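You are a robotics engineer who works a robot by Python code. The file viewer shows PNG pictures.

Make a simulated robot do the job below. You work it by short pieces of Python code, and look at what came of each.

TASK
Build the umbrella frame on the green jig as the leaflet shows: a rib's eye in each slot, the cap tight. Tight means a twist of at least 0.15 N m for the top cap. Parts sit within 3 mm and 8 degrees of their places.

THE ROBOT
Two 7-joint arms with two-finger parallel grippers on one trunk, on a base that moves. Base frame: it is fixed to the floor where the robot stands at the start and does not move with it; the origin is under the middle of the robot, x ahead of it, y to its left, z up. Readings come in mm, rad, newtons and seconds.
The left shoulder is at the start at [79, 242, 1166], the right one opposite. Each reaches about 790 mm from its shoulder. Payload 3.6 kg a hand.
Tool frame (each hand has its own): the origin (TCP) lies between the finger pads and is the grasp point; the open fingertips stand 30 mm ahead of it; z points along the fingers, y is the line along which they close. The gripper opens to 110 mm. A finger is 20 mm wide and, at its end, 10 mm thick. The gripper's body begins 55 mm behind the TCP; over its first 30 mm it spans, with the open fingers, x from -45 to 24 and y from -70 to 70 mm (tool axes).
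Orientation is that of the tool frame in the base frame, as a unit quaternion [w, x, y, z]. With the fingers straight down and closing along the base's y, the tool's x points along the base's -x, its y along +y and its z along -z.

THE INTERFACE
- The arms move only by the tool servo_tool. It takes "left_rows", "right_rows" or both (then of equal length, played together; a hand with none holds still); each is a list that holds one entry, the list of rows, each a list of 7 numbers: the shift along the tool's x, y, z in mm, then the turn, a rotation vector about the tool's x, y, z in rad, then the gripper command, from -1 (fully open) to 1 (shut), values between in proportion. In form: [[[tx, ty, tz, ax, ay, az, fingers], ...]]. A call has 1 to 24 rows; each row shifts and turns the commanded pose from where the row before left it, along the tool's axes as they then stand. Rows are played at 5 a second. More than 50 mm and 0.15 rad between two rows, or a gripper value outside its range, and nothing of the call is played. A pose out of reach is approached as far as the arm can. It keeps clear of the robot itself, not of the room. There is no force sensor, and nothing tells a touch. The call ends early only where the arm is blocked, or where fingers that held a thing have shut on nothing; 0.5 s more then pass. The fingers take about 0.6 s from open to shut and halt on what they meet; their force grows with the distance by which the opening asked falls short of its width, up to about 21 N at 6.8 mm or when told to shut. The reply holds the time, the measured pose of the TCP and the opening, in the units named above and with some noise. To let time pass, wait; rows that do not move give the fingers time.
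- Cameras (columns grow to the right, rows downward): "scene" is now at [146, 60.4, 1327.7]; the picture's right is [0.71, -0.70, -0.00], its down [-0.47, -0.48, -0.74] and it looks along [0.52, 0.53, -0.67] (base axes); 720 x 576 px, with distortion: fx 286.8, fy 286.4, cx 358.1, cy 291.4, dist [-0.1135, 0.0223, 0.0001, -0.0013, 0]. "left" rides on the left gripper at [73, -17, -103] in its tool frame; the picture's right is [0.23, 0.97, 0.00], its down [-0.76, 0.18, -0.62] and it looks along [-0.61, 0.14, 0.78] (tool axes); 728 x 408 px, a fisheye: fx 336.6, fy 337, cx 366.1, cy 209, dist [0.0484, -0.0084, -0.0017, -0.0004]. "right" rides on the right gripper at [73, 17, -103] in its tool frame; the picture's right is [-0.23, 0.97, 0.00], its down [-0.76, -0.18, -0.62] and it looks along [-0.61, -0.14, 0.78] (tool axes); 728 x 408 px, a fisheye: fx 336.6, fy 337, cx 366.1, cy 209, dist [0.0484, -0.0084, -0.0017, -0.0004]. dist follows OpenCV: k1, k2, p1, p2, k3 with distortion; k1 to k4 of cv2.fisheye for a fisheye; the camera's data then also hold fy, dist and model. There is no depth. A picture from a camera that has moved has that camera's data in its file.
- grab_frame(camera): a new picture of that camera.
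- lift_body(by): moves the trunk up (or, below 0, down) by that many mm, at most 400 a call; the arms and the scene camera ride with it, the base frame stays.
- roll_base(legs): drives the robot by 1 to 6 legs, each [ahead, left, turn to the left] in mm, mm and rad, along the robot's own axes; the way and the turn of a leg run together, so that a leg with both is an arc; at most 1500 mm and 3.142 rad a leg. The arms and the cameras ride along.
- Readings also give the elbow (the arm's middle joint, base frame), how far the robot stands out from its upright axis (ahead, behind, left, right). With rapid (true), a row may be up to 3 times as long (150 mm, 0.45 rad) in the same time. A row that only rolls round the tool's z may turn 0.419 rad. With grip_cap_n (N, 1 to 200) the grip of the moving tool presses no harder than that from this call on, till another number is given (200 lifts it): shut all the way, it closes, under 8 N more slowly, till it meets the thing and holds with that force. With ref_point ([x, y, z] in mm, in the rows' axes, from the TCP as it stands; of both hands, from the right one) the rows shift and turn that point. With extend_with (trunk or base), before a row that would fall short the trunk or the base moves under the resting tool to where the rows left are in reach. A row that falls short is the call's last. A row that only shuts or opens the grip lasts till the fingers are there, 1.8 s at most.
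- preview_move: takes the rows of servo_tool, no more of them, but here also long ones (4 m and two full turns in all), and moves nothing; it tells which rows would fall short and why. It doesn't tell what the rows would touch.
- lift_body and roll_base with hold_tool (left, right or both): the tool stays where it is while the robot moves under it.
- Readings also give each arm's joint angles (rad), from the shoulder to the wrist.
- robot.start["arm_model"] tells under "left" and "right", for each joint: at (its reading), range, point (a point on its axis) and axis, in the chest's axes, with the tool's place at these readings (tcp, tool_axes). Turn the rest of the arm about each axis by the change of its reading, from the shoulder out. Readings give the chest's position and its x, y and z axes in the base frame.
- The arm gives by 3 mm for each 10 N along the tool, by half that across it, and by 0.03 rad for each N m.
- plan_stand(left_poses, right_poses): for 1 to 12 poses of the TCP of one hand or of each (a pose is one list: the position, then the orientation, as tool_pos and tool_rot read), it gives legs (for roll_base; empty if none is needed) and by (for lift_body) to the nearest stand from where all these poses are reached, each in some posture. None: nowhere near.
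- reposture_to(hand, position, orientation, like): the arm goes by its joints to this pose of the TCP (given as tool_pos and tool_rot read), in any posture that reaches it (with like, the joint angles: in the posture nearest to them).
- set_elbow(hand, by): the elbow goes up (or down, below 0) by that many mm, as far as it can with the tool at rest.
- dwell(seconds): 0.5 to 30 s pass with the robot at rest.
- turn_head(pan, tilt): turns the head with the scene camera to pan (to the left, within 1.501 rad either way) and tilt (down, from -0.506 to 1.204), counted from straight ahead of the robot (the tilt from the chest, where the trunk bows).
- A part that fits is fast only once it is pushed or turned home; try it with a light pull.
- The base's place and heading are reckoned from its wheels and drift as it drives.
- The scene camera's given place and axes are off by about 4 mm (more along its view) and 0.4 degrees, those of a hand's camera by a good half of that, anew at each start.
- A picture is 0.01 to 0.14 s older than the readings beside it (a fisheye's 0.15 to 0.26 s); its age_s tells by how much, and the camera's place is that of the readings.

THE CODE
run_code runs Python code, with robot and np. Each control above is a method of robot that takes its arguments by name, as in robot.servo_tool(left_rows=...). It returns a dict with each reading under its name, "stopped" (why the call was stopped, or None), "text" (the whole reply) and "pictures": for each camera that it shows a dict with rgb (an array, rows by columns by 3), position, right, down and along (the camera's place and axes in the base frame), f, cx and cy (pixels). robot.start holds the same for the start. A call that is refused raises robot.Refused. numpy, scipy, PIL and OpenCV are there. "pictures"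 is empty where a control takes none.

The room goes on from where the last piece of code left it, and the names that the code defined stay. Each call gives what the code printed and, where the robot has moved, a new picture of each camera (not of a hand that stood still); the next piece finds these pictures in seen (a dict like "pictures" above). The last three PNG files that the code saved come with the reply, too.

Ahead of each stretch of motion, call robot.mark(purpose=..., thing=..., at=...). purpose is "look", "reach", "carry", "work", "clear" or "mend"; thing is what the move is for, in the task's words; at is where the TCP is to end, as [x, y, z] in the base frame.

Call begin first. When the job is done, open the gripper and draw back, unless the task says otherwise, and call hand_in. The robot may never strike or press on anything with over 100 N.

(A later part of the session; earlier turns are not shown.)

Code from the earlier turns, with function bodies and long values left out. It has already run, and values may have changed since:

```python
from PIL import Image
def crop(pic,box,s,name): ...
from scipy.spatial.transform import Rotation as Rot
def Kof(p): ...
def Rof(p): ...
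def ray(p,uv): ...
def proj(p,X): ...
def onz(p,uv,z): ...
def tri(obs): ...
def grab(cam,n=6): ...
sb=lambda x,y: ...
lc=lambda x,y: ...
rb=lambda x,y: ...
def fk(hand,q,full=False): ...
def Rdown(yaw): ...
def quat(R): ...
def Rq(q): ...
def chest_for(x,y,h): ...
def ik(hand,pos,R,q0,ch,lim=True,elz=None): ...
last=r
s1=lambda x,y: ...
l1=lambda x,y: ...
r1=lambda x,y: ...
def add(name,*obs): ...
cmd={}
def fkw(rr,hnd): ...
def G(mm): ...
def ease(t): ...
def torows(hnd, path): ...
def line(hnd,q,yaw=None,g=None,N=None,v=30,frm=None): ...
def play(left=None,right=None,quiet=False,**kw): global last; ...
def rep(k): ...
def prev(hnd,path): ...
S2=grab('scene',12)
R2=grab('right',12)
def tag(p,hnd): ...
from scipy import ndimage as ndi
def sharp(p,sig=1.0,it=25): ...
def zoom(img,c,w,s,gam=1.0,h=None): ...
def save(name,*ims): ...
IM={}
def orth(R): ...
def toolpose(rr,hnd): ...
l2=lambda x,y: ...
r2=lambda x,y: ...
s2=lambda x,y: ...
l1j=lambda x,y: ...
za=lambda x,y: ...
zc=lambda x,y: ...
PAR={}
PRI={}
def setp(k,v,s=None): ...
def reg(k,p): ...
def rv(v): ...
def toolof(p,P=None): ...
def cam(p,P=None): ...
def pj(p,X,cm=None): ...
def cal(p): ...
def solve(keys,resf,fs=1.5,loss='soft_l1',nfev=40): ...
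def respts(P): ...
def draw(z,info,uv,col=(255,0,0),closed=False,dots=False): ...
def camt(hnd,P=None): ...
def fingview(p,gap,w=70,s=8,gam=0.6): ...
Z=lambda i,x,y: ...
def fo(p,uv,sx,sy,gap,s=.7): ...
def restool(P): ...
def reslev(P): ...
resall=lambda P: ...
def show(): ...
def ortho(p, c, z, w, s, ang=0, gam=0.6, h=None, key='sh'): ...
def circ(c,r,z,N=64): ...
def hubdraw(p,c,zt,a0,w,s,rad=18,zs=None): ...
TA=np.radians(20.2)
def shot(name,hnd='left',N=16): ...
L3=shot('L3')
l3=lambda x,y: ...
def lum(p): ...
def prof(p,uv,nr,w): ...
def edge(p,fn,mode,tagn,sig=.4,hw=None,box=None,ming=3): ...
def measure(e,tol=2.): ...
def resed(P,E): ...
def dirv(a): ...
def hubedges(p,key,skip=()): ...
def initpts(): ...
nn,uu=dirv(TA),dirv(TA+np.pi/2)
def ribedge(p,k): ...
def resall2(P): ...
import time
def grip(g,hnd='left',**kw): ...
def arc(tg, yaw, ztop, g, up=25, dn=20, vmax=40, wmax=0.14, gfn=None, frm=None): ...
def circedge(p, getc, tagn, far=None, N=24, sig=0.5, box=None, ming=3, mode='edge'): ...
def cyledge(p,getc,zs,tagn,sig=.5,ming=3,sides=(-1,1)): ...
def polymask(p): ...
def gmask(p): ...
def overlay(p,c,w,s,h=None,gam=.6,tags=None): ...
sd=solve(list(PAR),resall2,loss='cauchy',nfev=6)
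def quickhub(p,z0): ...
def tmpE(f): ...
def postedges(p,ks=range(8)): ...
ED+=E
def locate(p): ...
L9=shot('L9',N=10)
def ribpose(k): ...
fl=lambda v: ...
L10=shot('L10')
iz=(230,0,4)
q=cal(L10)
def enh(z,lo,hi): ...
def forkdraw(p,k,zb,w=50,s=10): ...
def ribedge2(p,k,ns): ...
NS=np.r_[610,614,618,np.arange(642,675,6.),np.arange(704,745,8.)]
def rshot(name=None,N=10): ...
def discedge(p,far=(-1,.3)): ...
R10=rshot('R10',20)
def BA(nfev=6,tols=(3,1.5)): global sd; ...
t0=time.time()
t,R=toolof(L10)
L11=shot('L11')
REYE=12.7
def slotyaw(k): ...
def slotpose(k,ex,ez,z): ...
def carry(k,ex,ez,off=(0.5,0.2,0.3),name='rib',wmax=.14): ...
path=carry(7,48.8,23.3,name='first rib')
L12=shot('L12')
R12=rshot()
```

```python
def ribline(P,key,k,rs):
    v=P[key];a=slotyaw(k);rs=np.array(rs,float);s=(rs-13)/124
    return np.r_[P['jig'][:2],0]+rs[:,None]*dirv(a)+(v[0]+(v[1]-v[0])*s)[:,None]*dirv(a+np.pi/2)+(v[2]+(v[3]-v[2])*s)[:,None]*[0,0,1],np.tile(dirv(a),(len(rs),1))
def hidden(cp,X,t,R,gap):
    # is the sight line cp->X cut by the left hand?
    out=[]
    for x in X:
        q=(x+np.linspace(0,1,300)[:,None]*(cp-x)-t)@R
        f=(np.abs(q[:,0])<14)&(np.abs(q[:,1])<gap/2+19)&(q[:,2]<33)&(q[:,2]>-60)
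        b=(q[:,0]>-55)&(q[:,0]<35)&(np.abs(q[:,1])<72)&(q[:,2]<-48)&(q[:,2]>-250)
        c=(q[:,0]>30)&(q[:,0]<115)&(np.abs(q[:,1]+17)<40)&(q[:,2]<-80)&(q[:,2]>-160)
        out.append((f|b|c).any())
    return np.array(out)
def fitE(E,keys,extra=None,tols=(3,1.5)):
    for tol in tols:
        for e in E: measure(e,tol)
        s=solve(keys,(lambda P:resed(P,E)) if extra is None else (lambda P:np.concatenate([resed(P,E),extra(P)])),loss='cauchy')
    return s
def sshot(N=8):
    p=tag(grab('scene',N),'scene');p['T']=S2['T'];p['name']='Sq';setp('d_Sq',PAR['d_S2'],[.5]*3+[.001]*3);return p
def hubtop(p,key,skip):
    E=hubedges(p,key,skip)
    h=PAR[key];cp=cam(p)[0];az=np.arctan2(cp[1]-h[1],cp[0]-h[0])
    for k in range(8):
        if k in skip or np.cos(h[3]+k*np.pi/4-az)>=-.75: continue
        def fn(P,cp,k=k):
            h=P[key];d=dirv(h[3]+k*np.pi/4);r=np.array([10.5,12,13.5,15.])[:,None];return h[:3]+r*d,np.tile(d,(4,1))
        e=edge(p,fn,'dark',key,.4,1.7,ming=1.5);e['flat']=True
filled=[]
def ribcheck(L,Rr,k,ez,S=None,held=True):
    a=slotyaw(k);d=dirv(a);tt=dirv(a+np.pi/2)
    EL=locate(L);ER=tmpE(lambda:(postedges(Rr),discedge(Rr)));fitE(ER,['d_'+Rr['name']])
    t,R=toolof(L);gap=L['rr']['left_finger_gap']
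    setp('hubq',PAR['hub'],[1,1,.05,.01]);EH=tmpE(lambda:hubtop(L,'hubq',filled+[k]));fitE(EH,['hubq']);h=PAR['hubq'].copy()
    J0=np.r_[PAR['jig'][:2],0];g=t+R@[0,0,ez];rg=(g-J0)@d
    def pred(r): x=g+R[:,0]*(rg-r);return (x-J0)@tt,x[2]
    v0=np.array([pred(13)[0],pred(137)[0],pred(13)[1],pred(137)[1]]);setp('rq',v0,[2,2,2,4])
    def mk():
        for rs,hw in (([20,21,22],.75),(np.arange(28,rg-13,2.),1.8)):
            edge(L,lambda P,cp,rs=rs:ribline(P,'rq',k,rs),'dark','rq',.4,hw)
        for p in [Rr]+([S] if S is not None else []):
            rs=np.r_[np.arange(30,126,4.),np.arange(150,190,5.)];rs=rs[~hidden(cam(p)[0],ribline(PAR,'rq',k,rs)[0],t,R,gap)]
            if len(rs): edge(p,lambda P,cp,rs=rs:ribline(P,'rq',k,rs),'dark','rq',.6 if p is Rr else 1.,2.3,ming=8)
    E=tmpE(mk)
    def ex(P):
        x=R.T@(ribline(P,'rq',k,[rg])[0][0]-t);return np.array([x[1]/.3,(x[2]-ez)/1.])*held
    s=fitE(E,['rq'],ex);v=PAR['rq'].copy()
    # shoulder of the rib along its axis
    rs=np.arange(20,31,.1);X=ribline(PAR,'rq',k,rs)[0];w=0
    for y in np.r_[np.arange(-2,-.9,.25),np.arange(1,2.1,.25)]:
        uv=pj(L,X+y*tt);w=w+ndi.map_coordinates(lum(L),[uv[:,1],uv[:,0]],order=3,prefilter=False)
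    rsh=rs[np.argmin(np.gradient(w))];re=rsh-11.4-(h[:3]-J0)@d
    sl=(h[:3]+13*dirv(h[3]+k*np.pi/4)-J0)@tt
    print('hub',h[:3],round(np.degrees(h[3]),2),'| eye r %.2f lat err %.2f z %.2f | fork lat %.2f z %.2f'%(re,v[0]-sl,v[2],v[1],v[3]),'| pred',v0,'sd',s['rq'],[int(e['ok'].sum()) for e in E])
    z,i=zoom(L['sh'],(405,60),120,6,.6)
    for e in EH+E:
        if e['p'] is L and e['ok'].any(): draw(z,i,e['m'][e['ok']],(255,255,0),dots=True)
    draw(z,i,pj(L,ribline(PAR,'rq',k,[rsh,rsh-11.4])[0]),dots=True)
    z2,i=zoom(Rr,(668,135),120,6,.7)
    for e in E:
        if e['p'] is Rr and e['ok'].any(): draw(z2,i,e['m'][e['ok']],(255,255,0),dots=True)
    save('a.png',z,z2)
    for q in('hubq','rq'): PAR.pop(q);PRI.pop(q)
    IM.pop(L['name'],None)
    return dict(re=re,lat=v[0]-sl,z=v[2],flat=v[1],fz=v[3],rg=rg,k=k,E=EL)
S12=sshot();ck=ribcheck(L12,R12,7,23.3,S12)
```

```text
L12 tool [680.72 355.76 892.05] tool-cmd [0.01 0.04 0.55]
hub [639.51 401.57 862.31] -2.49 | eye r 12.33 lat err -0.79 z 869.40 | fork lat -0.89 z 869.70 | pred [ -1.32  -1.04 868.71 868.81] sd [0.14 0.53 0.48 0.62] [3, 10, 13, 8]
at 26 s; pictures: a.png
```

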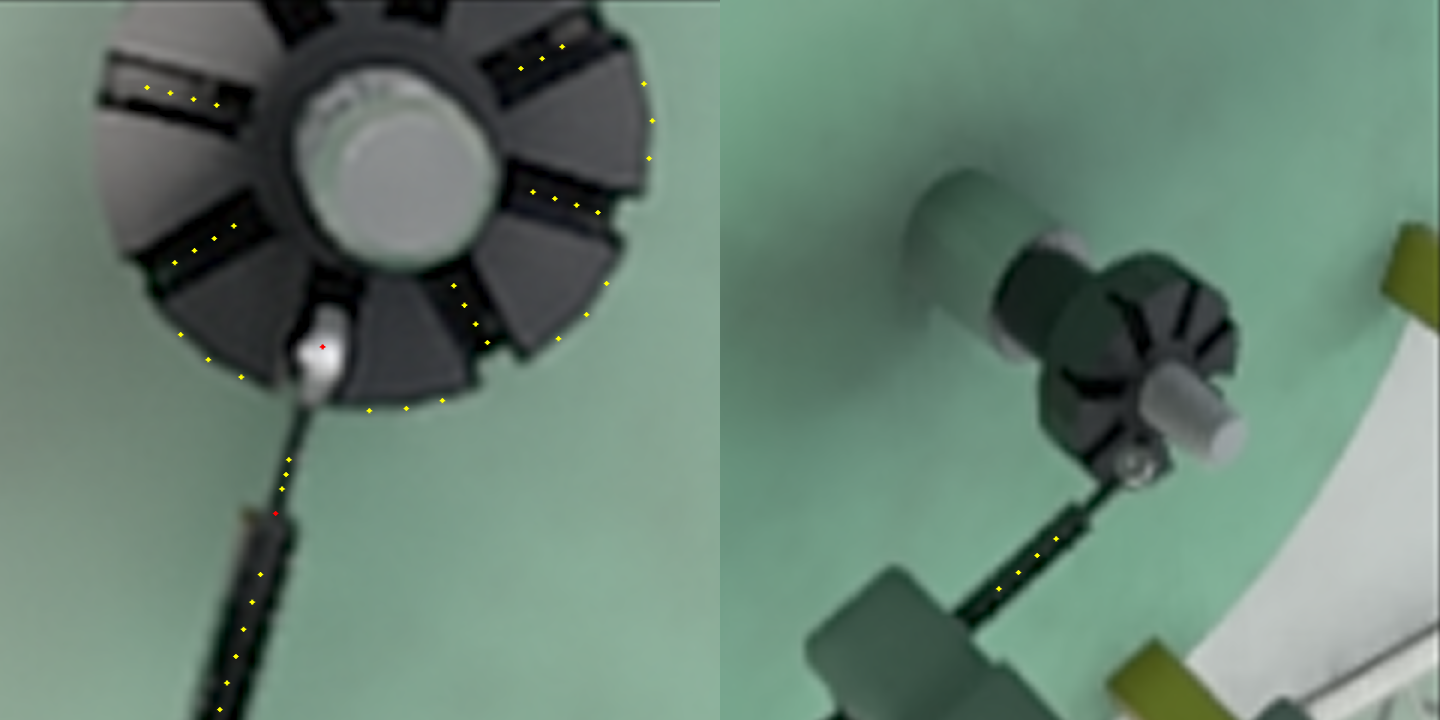

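```python
def lower(ck,zt=858.2):
    k=ck['k'];a=slotyaw(k);c=cmd['left'];p0=c['p'];y0=c['yaw']
    dyaw=-(ck['flat']-ck['lat'])/124*0.7;lat=-ck['lat']+dyaw*(ck['rg']-13)
    dl=lat*dirv(a+np.pi/2)+(REYE-ck['re'])*dirv(a);dz=ck['z']-zt
    play([(p0+dl*s-[0,0,dz*f],y0+dyaw*s,1.0) for s,f in((.7,.1),(1,.27),(1,.5),(1,.73),(1,.92),(1,1))])
lower(ck)
L13=shot('L13',N=12);R13=rshot();S13=sshot();ck2=ribcheck(L13,R13,7,23.3,S13)
```

```text
left cmd [681.57 356.   880.3 ] yaw -47.3 meas-cmd [ 1.83 -0.7  -0.6 ] fk-cmd [ 0.17 -1.56  1.73] rot mrad [-1.83  0.8  -4.84] [-4.55  1.01 -5.48] gap 3.2 q [1.307, 0.408, -1.218, 1.445, 1.861, -2.068, 0.665] elb [460.1, 542.3, 1050.1] chest [221.3, 162.4, 1169.3] t 27.5
L13 tool [681.73 356.36 880.94] tool-cmd [0.16 0.36 0.64]
hub [639.75 401.43 862.32] -1.8 | eye r 12.47 lat err 0.50 z 857.81 | fork lat -0.28 z 858.16 | pred [  0.15  -0.4  857.58 857.73] sd [0.14 0.52 0.48 0.59] [3, 10, 15, 8]
at 28 s; pictures: scene, left, a.png
```

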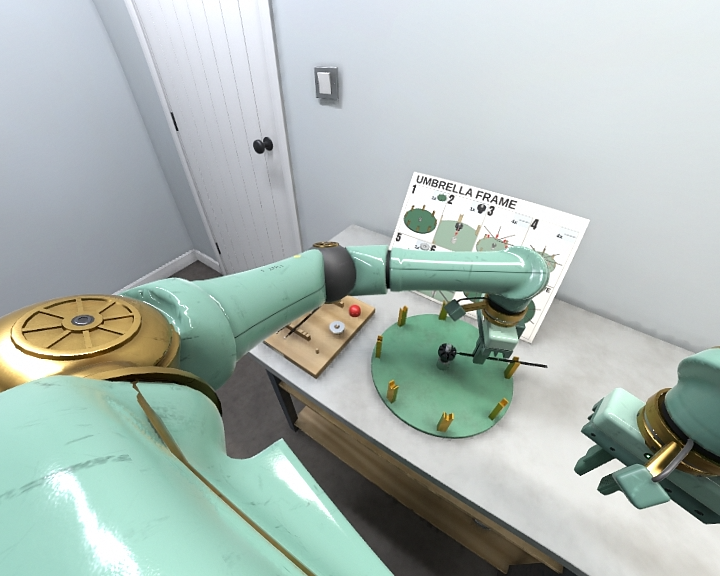

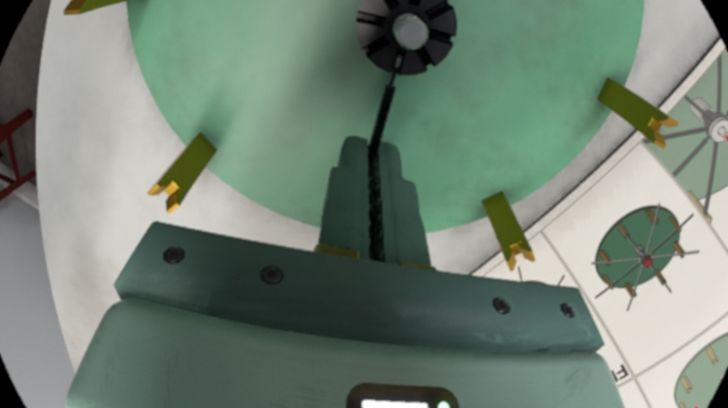

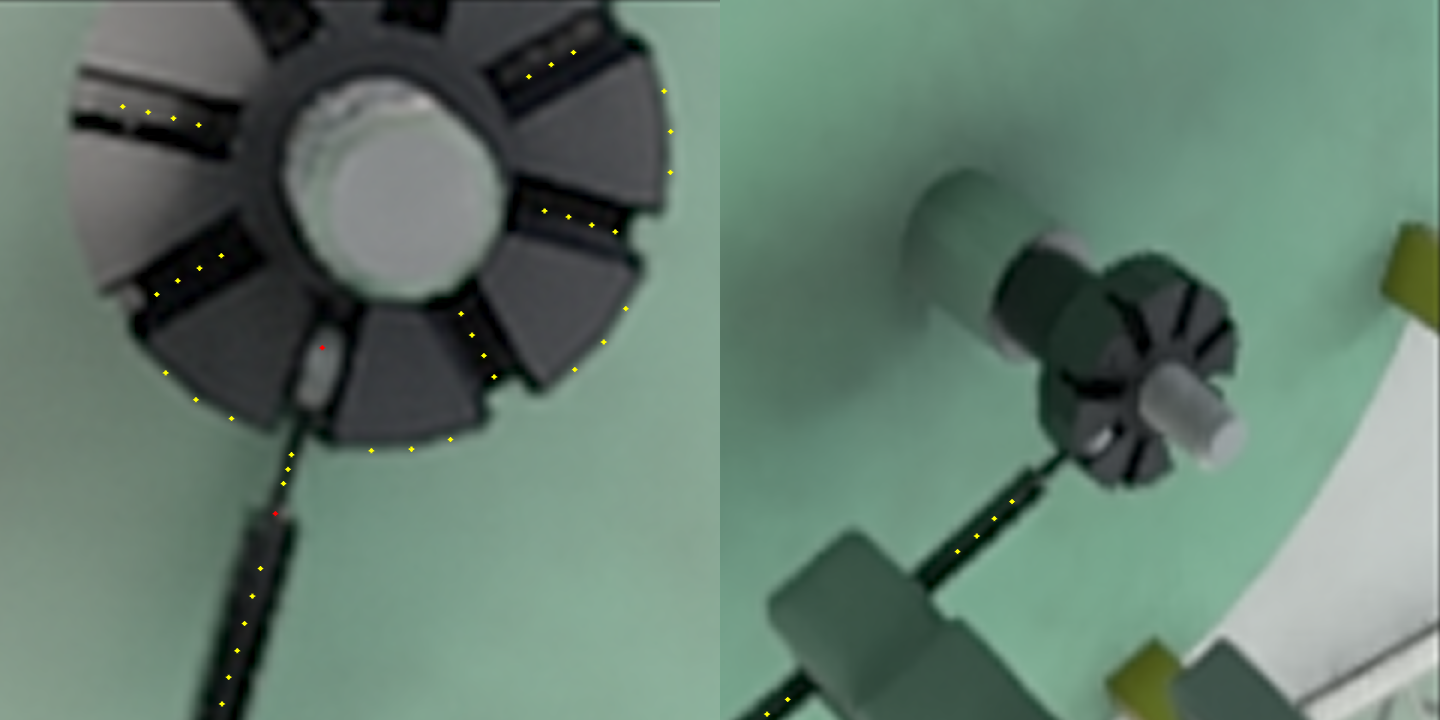

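```python
c=cmd['left'];p0=c['p'];y0=c['yaw']
play([(p0-[0,0,1.3],y0,1.0)])
L14=shot('L14',N=12);R14=rshot();S14=sshot();ck2=ribcheck(L14,R14,7,23.3,S14)
b=np.array(Image.open('a.png'));save('b.png',b)
robot.mark(purpose='clear',thing='first rib on the jig',at=fl(p0))
play([(p0-[0,0,.5],y0,G(14)),(p0,y0,G(14))])
L15=shot('L15',N=12);R15=rshot();S15=sshot();ck2=ribcheck(L15,R15,7,23.3,S15,held=False)
```

```text
left cmd [681.57 356.   879.  ] yaw -47.3 meas-cmd [ 1.93 -0.8   0.7 ] fk-cmd [ 0.36 -1.27  3.16] rot mrad [-1.83  0.8  -4.84] [-3.09 -0.52 -7.27] gap 3.2 q [1.307, 0.408, -1.218, 1.445, 1.859, -2.068, 0.663] elb [460.1, 542.3, 1050.1] chest [221.2, 162.4, 1169.4] t 27.9
L14 tool [682.15 356.03 880.8 ] tool-cmd [0.59 0.03 1.8 ]
hub [640.04 401.49 862.31] -1.65 | eye r 12.92 lat err 0.40 z 857.32 | fork lat -0.16 z 857.79 | pred [  0.29  -0.35 857.42 857.62] sd [0.14 0.53 0.48 0.59] [3, 10, 15, 8]
left cmd [681.57 356.   880.3 ] yaw -47.3 meas-cmd [ 1.13 -0.3  -1.  ] fk-cmd [-0.39 -0.13  0.36] rot mrad [-1.83  0.8  -4.84] [-1.64  0.07 -4.98] gap 13.9 q [1.307, 0.408, -1.22, 1.443, 1.857, -2.066, 0.663] elb [460.1, 542.3, 1050.1] chest [220.4, 163.1, 1168.9] t 28.7
L15 tool [682.28 356.37 879.87] tool-cmd [ 0.72  0.38 -0.43]
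hub [639.68 401.54 862.32] -1.73 | eye r 12.99 lat err 0.42 z 857.62 | fork lat -0.23 z 857.94 | pred [  0.59   0.05 856.5  856.66] sd [0.15 0.54 0.53 0.6 ] [3, 9, 14, 8]
at 29 s; pictures: scene, left, b.png, a.png
```

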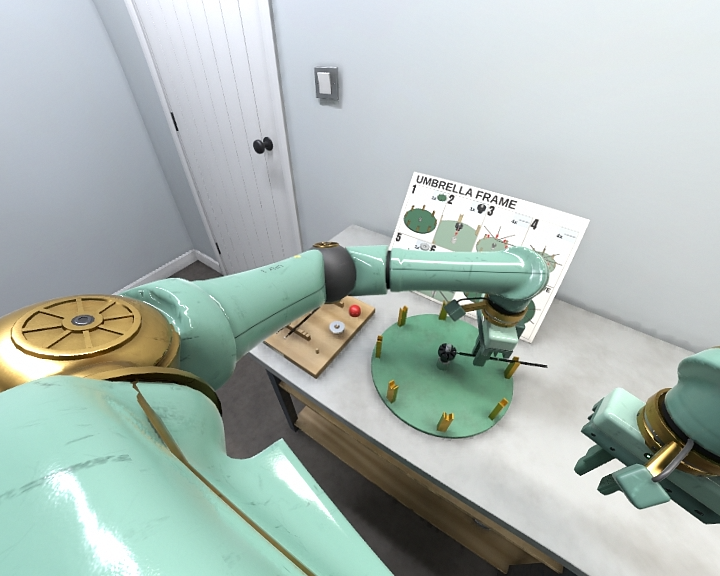

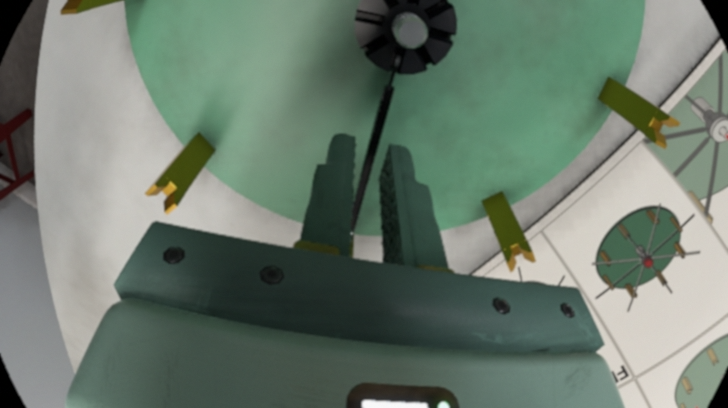

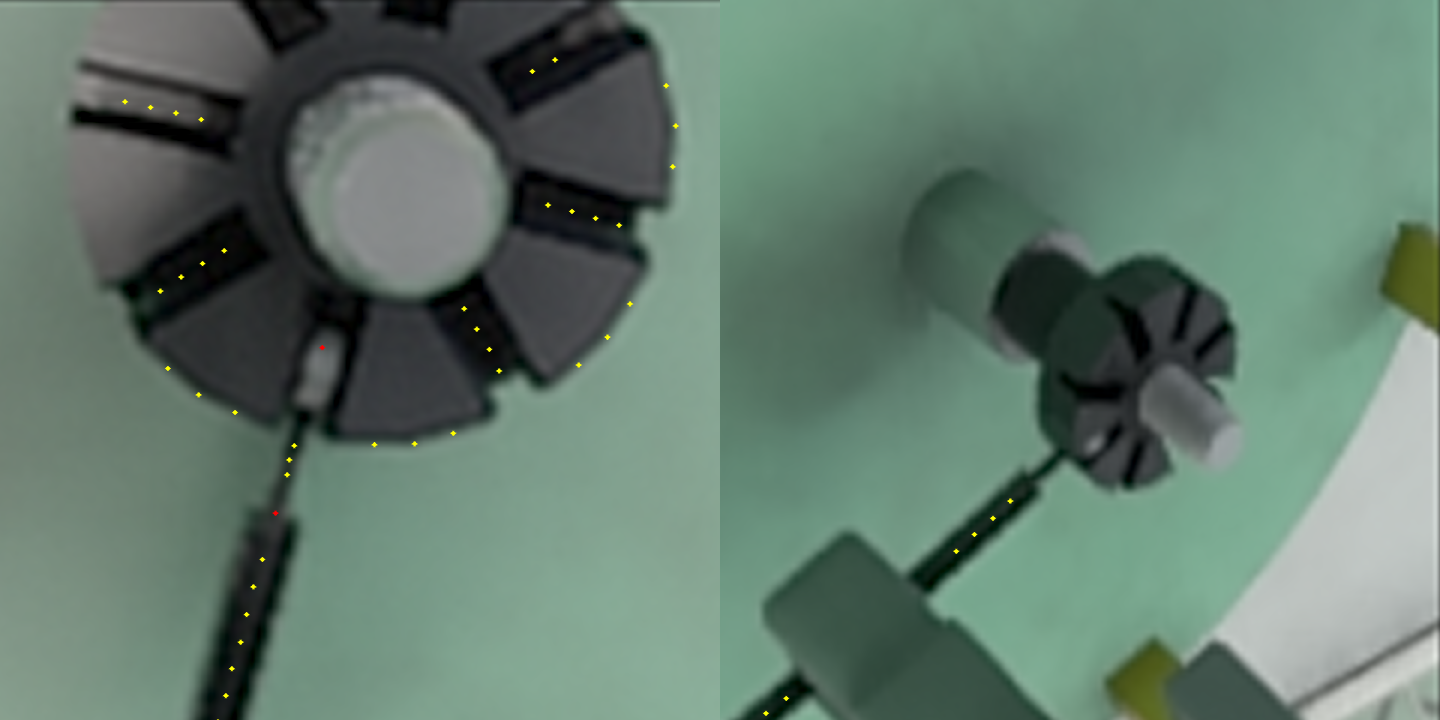

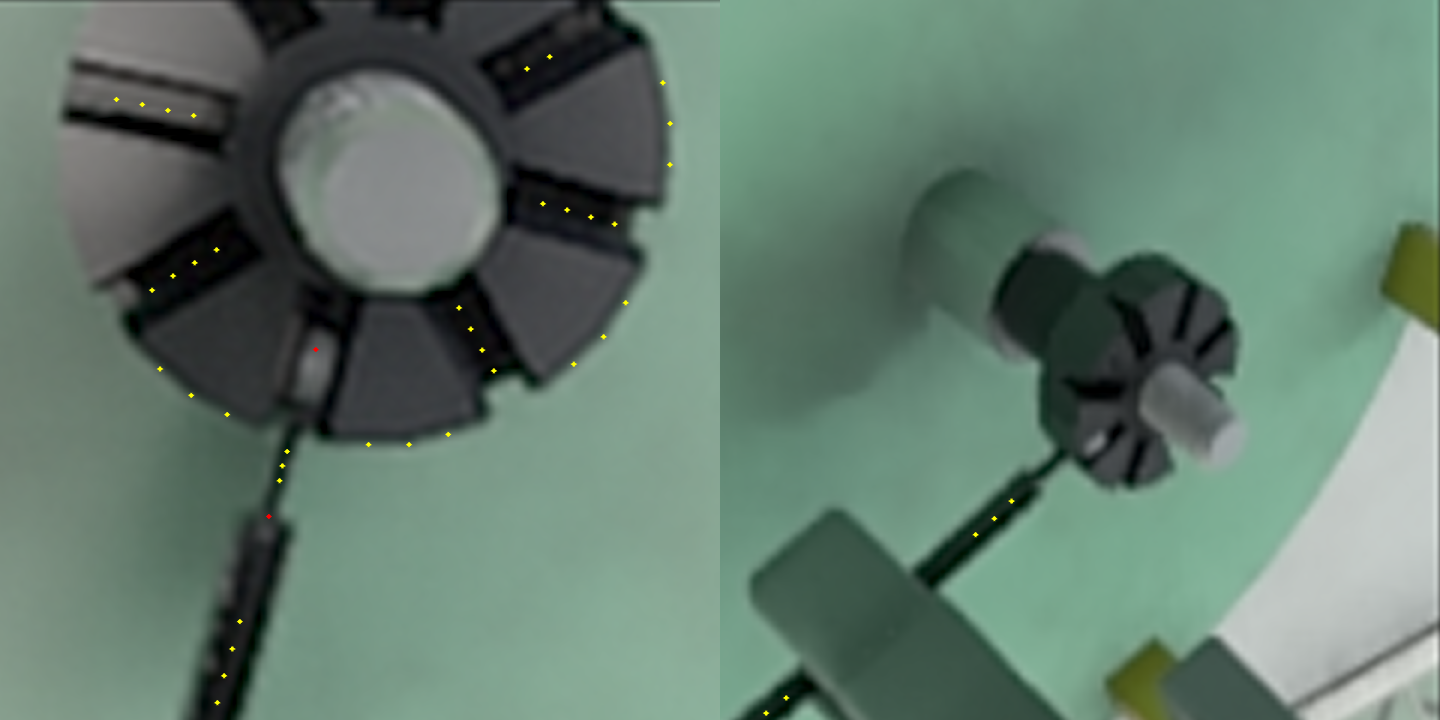

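```python
filled.append(7);onrack=[2,3,4,5,6,7,8];REYE=12.5
PAR['hub'][:2]=[639.65,401.5]
OFFB=np.array([-0.3,-0.2,-0.3])
def ribpose(k):
    ne=PAR['Xeye%d'%k]@nn;ng=ne+(55 if k!=6 else -56);r=PAR['rib%d'%k]
    return ng*nn+(r[0]+(r[1]-r[0])*(ng-620)/140)*uu+[0,0,PAR['ribz'][0]+24],TA+(r[1]-r[0])/140-(np.pi if k==6 else 0)
def shoulder_x(L,ez,y0=0):
    xs=np.arange(36,50,.1);w=0;c=camt('left')
    for y in np.r_[np.arange(-2,-.9,.25),np.arange(1,2.1,.25)]:
        uv=pj(L,np.c_[xs,0*xs+y+y0,0*xs+ez],c);w=w+ndi.map_coordinates(lum(L),[uv[:,1],uv[:,0]],order=3,prefilter=False)
    return xs[np.argmax(np.gradient(w))]
def rackcheck(L,k):
    E=tmpE(lambda:[ribedge2(L,j,NS) for j in onrack]+[postedges(L,[1,2,3])]);fitE(E,['d_'+L['name']]);IM.pop(L['name'],None)
    t,R=toolof(L);g=R.T@(ribpose(k)[0]-[0,0,24]-t);print('tool-cmd',t-L['cmd']['p'],'rib in tool',g,'rot',1e3*Rot.from_matrix(R@Rdown(L['cmd']['yaw']).T).as_rotvec(),'rms',np.sqrt(np.mean(resed(PAR,E)**2)).round(2));return g
cnt=[20]
def lshot(N=12): cnt[0]+=1;return shot('L%d'%cnt[0],N=N)
def gotorib(k,name,wmax=.14):
    tg,yg=ribpose(k);robot.mark(purpose='reach',thing=name,at=fl(tg))
    play(arc(tg-OFFB,yg,925,G(14),up=20,dn=20,wmax=wmax))
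    L=lshot();g=rackcheck(L,k);save('b.png',zoom(L['sh'],(385,110),160,4,.6)[0]);return g
def takerib(k,slot,g,name,wmax=.14):
    assert abs(g[1])<1.0 and 22<g[2]<26 and not last['stopped']
    grip(1.0,quiet=True);print('gap',last['left_finger_gap']);assert 2<last['left_finger_gap']<4.5
    L=lshot(8);IM.pop(L['name']);ex=shoulder_x(L,g[2])+11.4;print('eye x',ex);assert 50<ex<60
    onrack.remove(k)
    play(carry(slot,ex,g[2],off=(.2,.1,.6),name=name,wmax=wmax))
    return look(slot,g[2])
def look(slot,ez,held=True): return ribcheck(lshot(),rshot(),slot,ez,sshot(),held)
g=gotorib(2,'second rib');ck=takerib(2,0,g,'second rib')
```

```text
left cmd [448.4  659.52 858.46] yaw 20.3 meas-cmd [-0.5   0.58  0.74] fk-cmd [-0.6   1.64  0.36] rot mrad [ 0.91  6.26 -4.16] [-0.44  7.26 -5.49] gap 13.9 q [1.04, 1.569, -1.271, 2.004, 1.815, -1.447, 1.082] elb [183.1, 715.1, 1155.0] chest [221.0, 163.7, 1168.7] t 32.6
tool-cmd [-0.3   0.64  1.08] rib in tool [ 0.13 -0.87 25.38] rot [ 0.61  6.81 -4.25] rms 0.34
gap 3.1
eye x 55.600000000000115
left cmd [707.5  398.67 893.28] yaw -2.3 meas-cmd [ 2.4   0.23 -0.58] fk-cmd [ 0.85  1.18 -1.27] rot mrad [ 0.    0.   -1.89] [-0.13 -0.4  -0.28] gap 3.1 q [1.368, 0.442, -1.23, 1.316, 1.881, -2.026, 1.29] elb [461.0, 552.2, 1072.1] chest [221.2, 163.6, 1168.7] t 36.8
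L23 tool [708.85 399.02 892.42] tool-cmd [ 1.36  0.35 -0.86]
hub [639.86 401.78 862.31] -2.03 | eye r 13.35 lat err 0.18 z 867.54 | fork lat 0.08 z 867.86 | pred [  0.07  -0.12 867.02 867.07] sd [0.12 0.38 0.4  0.4 ] [3, 14, 18, 3]
at 37 s; pictures: scene, left, b.png, a.png
```

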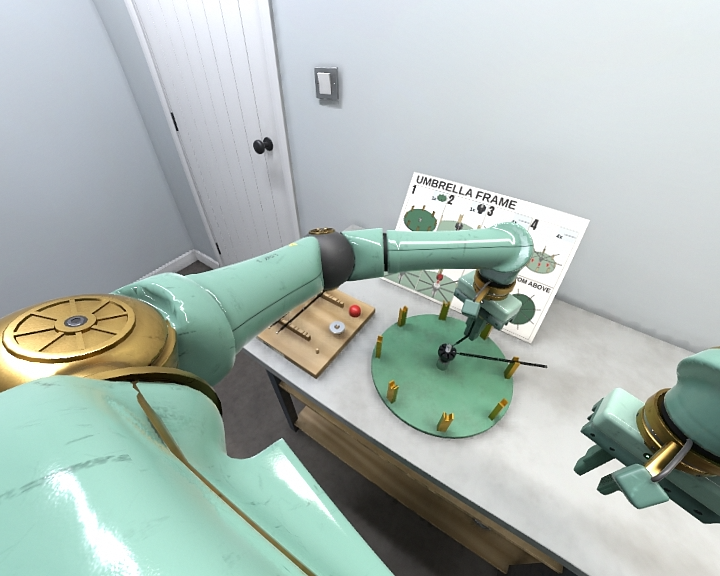

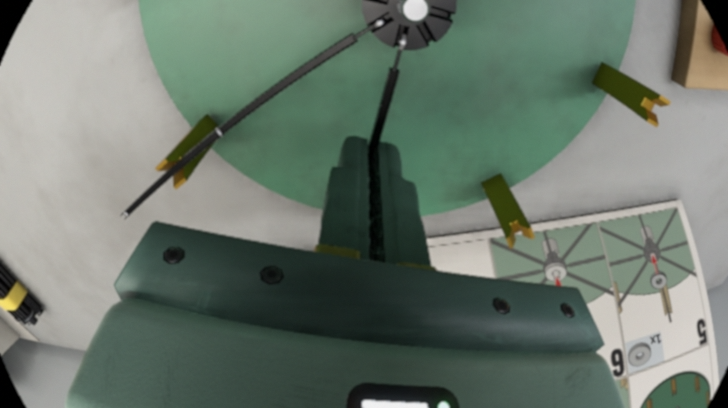

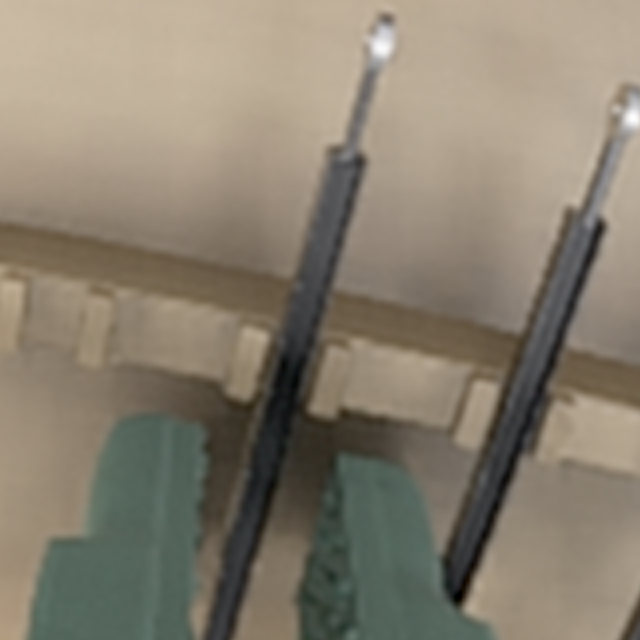

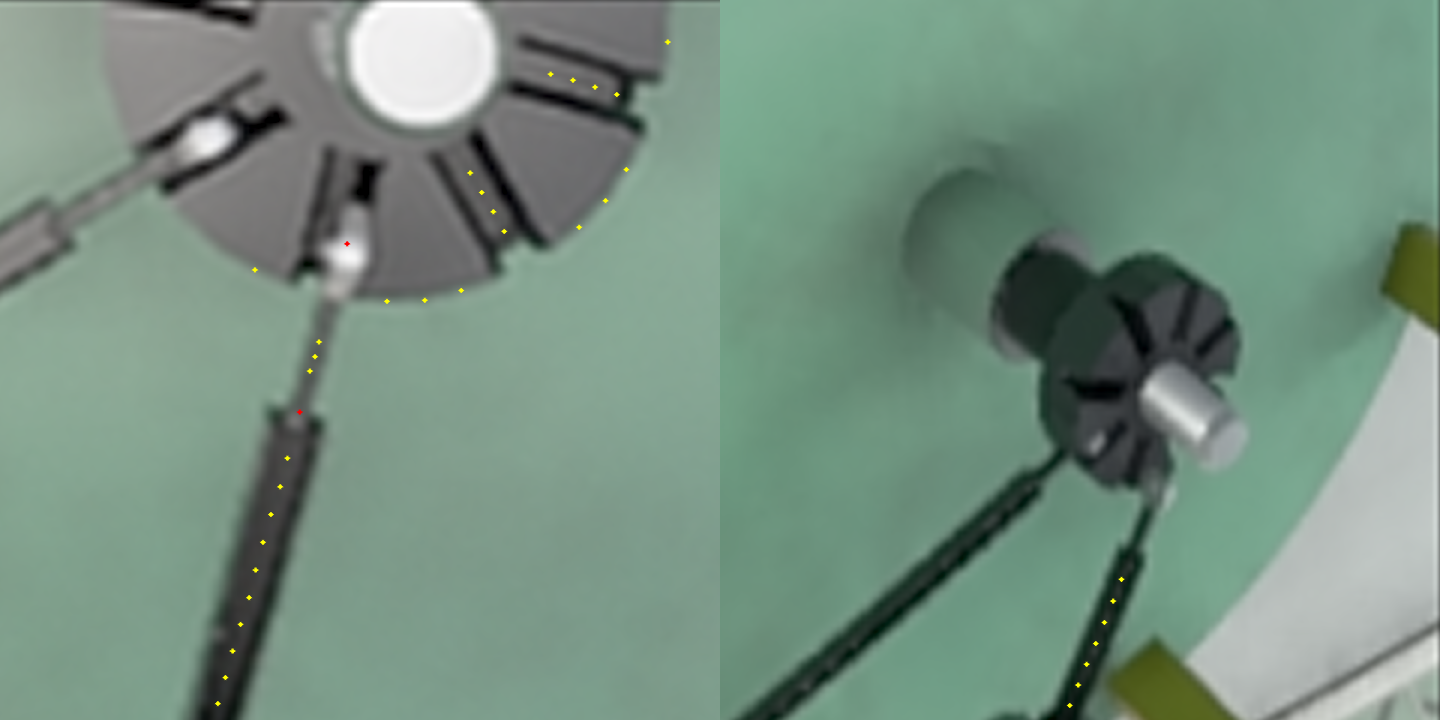

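```python
ez=g[2];lower(ck,858.0);ck2=look(0,ez)
```

```text
left cmd [706.64 398.55 883.74] yaw -2.3 meas-cmd [ 1.06  0.95 -1.64] fk-cmd [ 0.96  1.96 -0.59] rot mrad [ 0.    0.   -2.43] [-0.51 -1.26  1.24] gap 3.1 q [1.351, 0.442, -1.23, 1.312, 1.857, -2.005, 1.276] elb [464.2, 549.9, 1064.3] chest [221.2, 163.6, 1168.7] t 38.4
L24 tool [707.37 399.37 883.16] tool-cmd [ 0.73  0.81 -0.57]
hub [640.17 402.   862.32] -1.81 | eye r 11.65 lat err 0.15 z 857.87 | fork lat 0.58 z 858.01 | pred [  0.26   0.26 857.76 857.83] sd [0.12 0.42 0.43 0.44] [3, 13, 18, 2]
at 38 s; pictures: scene, left, a.png
```

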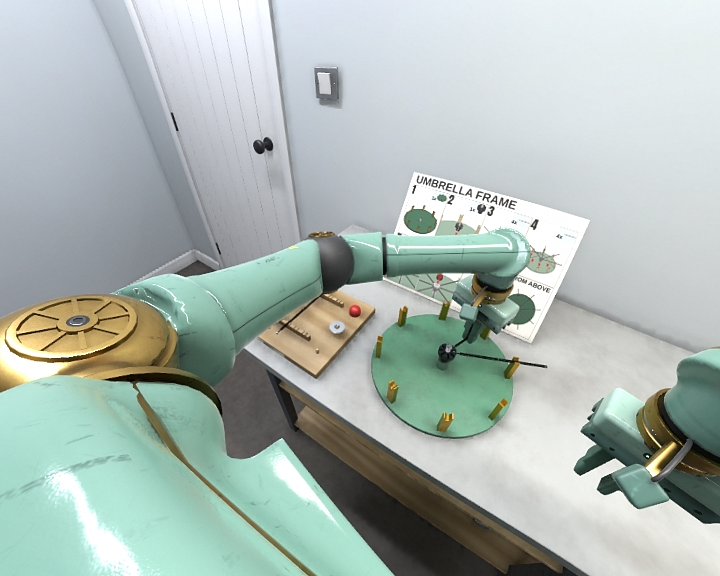

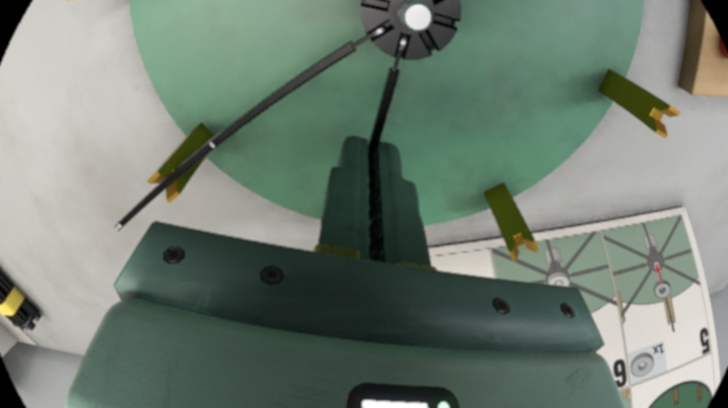

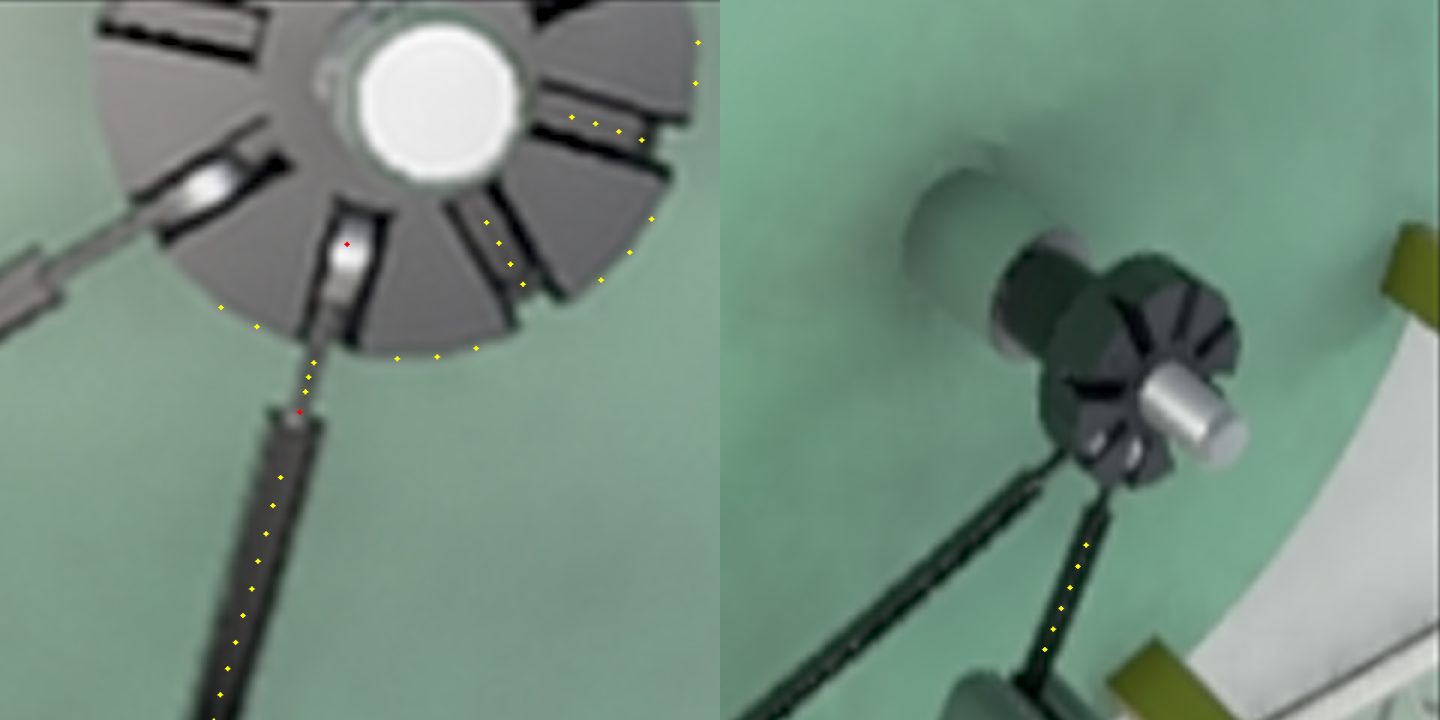

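```python
def release(slot,name,gap=14):
    c=cmd['left'];robot.mark(purpose='clear',thing=name+' on the jig',at=fl(c['p']));grip(G(gap),quiet=True);r=look(slot,ez,False);filled.append(slot)
    assert abs(r['z']-857.8)<1.5 and 10.8<r['re']<14.2;return r
def takerib(k,slot,g,name,wmax=.14):
    assert abs(g[1])<1.4 and 22<g[2]<26.5 and not last['stopped']
    grip(1.0,quiet=True);print('gap',last['left_finger_gap']);assert 2<last['left_finger_gap']<4.5
    L=lshot(8);IM.pop(L['name']);ex=shoulder_x(L,g[2])+11.4;print('eye x',ex);assert 50<ex<60
    onrack.remove(k)
    play(carry(slot,ex,g[2],off=(.6,.2,0),name=name,wmax=wmax))
    return look(slot,g[2])
release(0,'second rib')
OFFB=np.array([0.3,0.6,1.0])
g=gotorib(3,'third rib');ck=takerib(3,1,g,'third rib');ez=g[2]
```

```text
L25 tool [707.12 399.31 882.8 ] tool-cmd [ 0.48  0.75 -0.94]
hub [639.83 402.03 862.32] -1.75 | eye r 12.09 lat err 0.02 z 857.04 | fork lat 0.66 z 857.29 | pred [  0.24   0.09 857.34 857.53] sd [0.13 0.43 0.44 0.45] [3, 14, 17, 2]
left cmd [439.33 682.24 857.16] yaw 20.2 meas-cmd [ 0.77  2.26 -0.16] fk-cmd [-0.93  3.42  0.25] rot mrad [ 1.05 -5.9  -1.26] [-0.91 -0.49 -1.94] gap 14.1 q [1.021, 1.614, -1.276, 1.957, 1.827, -1.386, 0.972] elb [175.1, 716.3, 1160.6] chest [221.0, 163.7, 1168.7] t 43.5
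tool-cmd [-1.14  2.47  1.52] rib in tool [-0.64 -2.25 24.53] rot [ 0.98 -2.8  -3.62] rms 0.84
Traceback (most recent call last):
  File "code35", line 14, in <module>
    g=gotorib(3,'third rib');ck=takerib(3,1,g,'third rib');ez=g[2]
                                ~~~~~~~^^^^^^^^^^^^^^^^^^^
  File "code35", line 6, in takerib
    assert abs(g[1])<1.4 and 22<g[2]<26.5 and not last['stopped']
           ^^^^^^^^^^^^^^^^^^^^^^^^^^^^^^^^^^^^^^^^^^^^^^^^^^^^^^
AssertionError
at 44 s; pictures: scene, left, a.png, b.png
```

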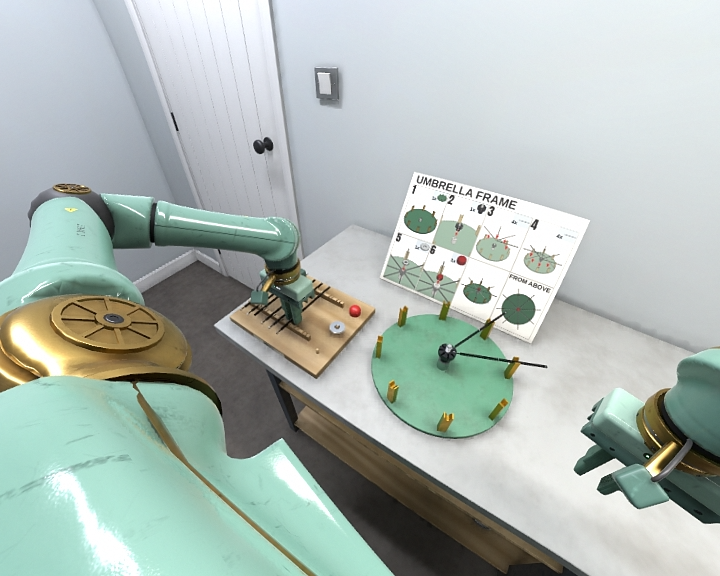

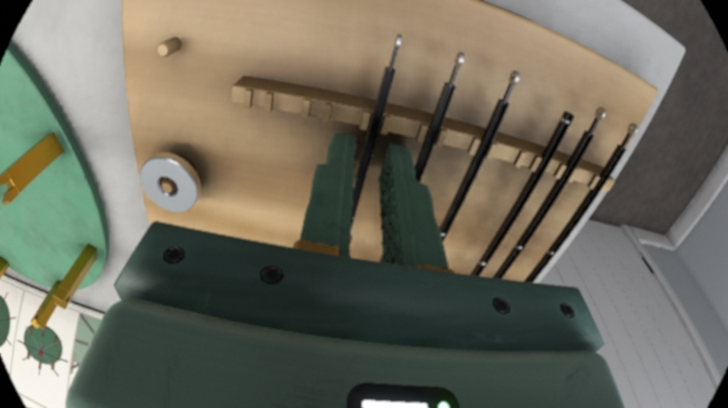

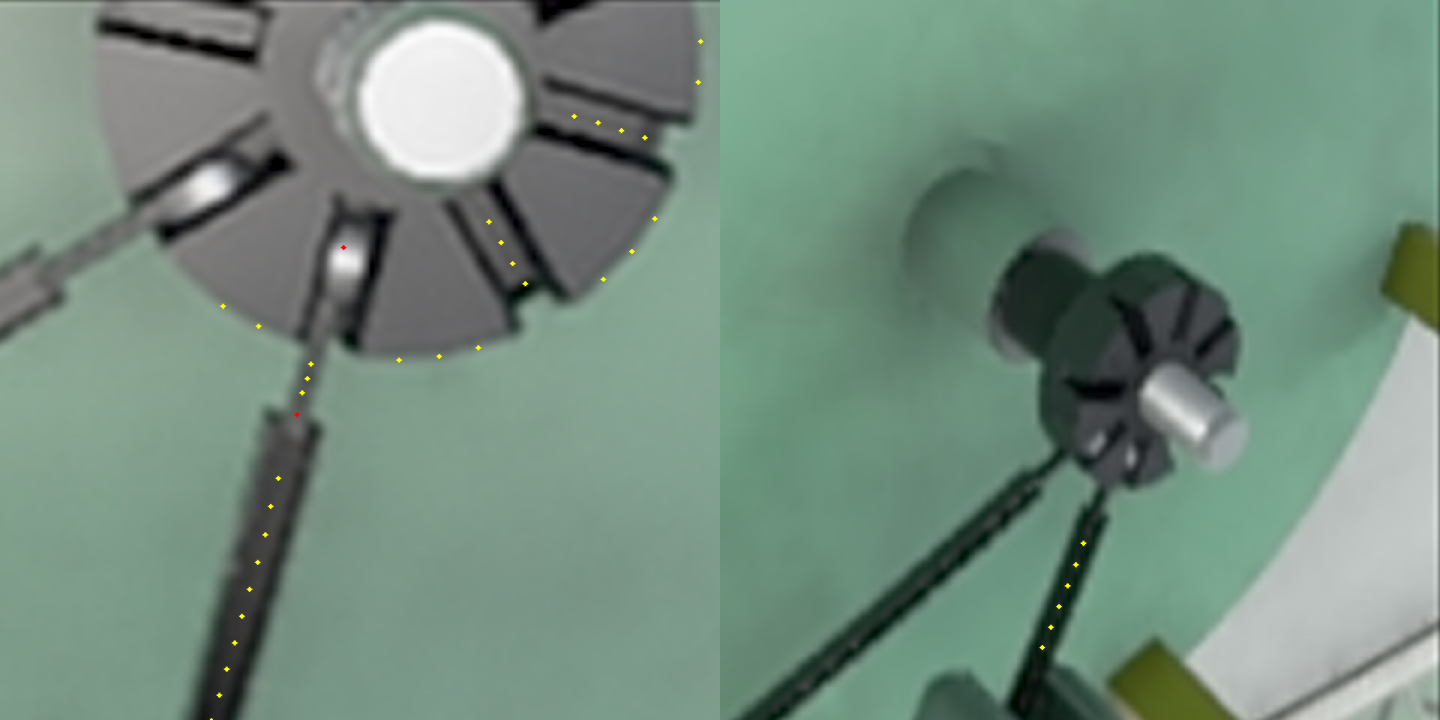

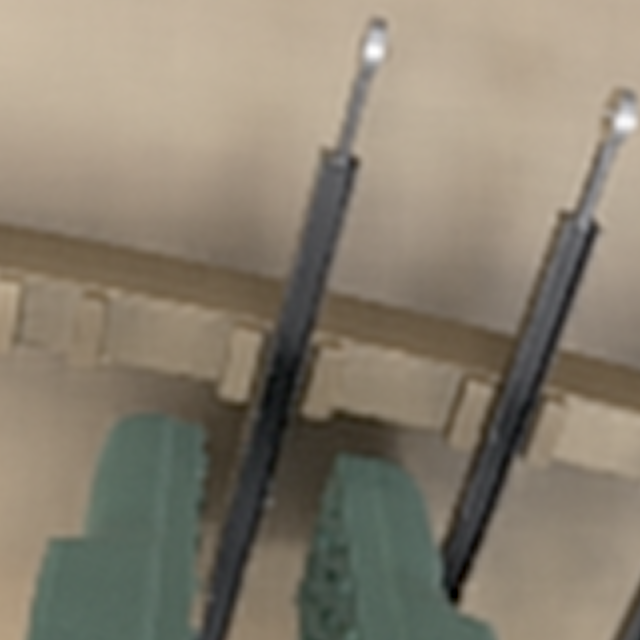

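```python
def lshot(N=12):
    cnt[0]+=1;nm='L%d'%cnt[0];p=shot(nm,N=N);setp('d_'+nm,np.zeros(6),[.6]*3+[.0018]*3);return p
def rackcheck(L,k):
    E=tmpE(lambda:[ribedge2(L,j,NS) for j in onrack]+[postedges(L,[1,2,3]),discedge(L,(-1,.3))]);fitE(E,['d_'+L['name']],tols=(4.5,3,1.5));IM.pop(L['name'],None)
    t,R=toolof(L);g=R.T@(ribpose(k)[0]-[0,0,24]-t);print('tool-cmd',t-L['cmd']['p'],'rib in tool',g,'rot',1e3*Rot.from_matrix(R@Rdown(L['cmd']['yaw']).T).as_rotvec(),'rms',np.sqrt(np.mean(resed(PAR,E)**2)).round(2));return g
def takerib(k,slot,g,name,wmax=.14):
    assert abs(g[1])<3 and 22<g[2]<26.5 and not last['stopped']
    c=cmd['left'];p1=c['p']+Rdown(c['yaw'])[:,1]*g[1]
    play([(p1,c['yaw'],c['g'])]*int(abs(g[1])>.8)+[(p1 if abs(g[1])>.8 else c['p'],c['yaw'],1.0)],quiet=True)
    print('gap',last['left_finger_gap']);assert 2<last['left_finger_gap']<4.5
    L=lshot(8);IM.pop(L['name']);ex=shoulder_x(L,g[2])+11.4;print('eye x',ex);assert 50<ex<60
    onrack.remove(k)
    play(carry(slot,ex,g[2],off=(.6,.2,0),name=name,wmax=wmax))
    return look(slot,g[2])
g=rackcheck(lshot(),3);ck=takerib(3,1,g,'third rib');ez=g[2]
```

```text
tool-cmd [-0.66  1.81  3.1 ] rib in tool [-0.4  -1.44 26.11] rot [ 0.44 -3.61 -2.9 ] rms 0.35
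gap 3.2
eye x 54.800000000000104
left cmd [688.51 446.94 894.61] yaw 42.7 meas-cmd [-0.51  0.36 -2.11] fk-cmd [-0.88  1.16 -1.82] rot mrad [-1.46  3.73  0.12] [ 0.36  1.6  -1.21] gap 3.2 q [1.37, 0.597, -1.257, 1.426, 1.916, -1.99, 2.026] elb [437.5, 591.5, 1075.4] chest [221.2, 163.6, 1168.6] t 47.6
L29 tool [688.53 446.82 895.25] tool-cmd [ 0.02 -0.12  0.64]
hub [640.1  402.24 862.31] -1.61 | eye r 10.09 lat err -0.23 z 872.95 | fork lat 0.41 z 873.37 | pred [ -0.01   0.16 869.26 868.98] sd [0.19 0.52 0.89 1.14] [2, 12, 11, 6]
at 48 s; pictures: scene, left, a.png
```

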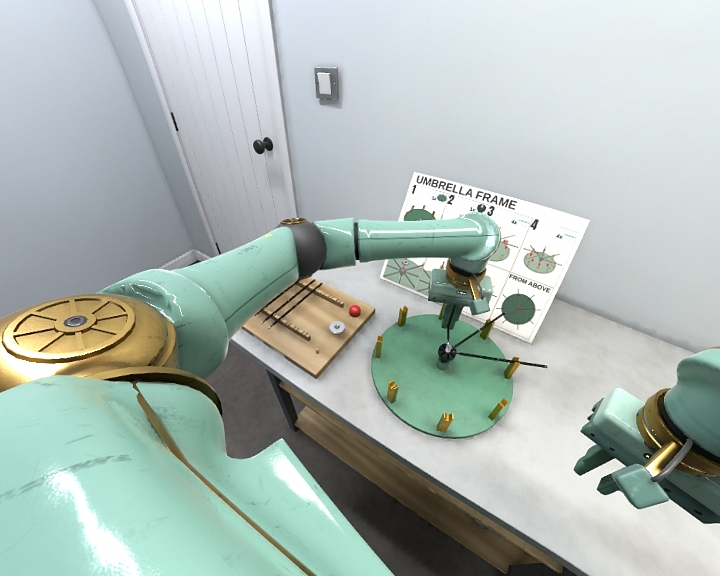

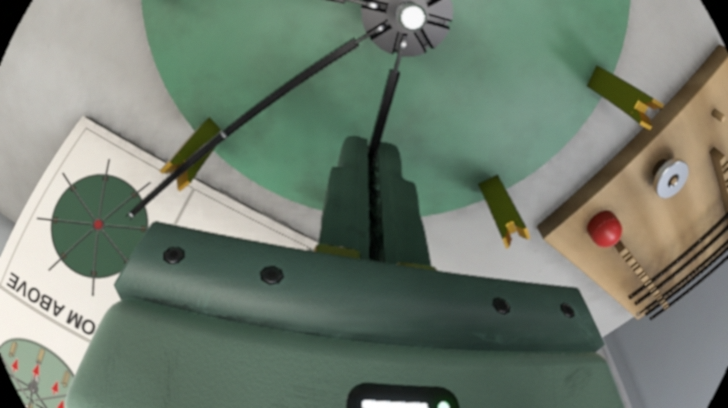

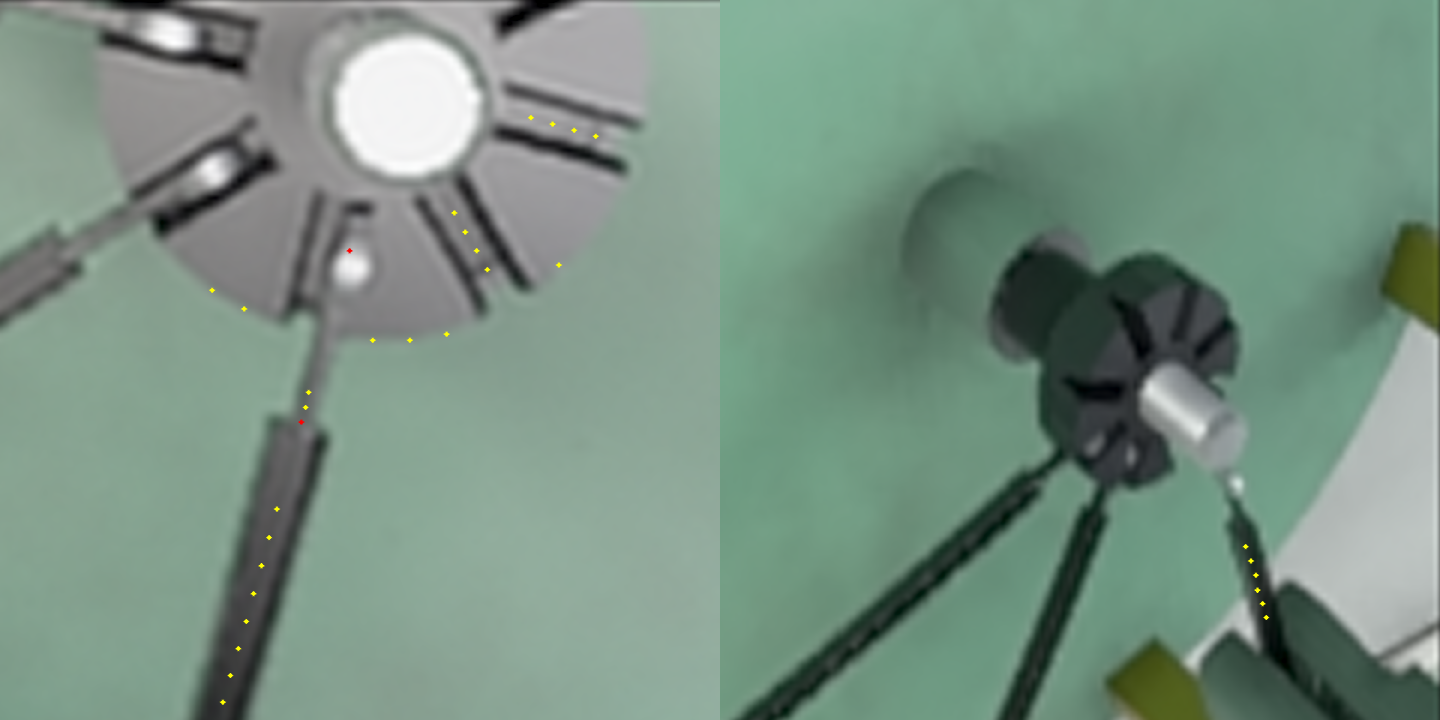

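```python
L=lshot();Rr=rshot();ez=23.2;ck=ribcheck(L,Rr,1,ez,sshot())
X,e=tri([(cal(L),Z((345,0,6),351,267)),(cal(Rr),Z((608,75,6),1237-720,484))]);print(X,e,(X-PAR['hub'][:3])@dirv(slotyaw(1)))
```

```text
L30 tool [688.51 446.83 895.23] tool-cmd [ 0.   -0.11  0.62]
hub [640.07 402.29 862.31] -1.59 | eye r 9.98 lat err -0.30 z 873.30 | fork lat 0.41 z 873.40 | pred [  0.01   0.18 872.15 871.86] sd [0.18 0.51 0.83 1.11] [2, 12, 11, 6]
[647.78 409.36 876.21] [array([ 0.6, -0. ]), array([-0.2,  0.2])] 11.305757292494798
at 48 s; pictures: a.png
```

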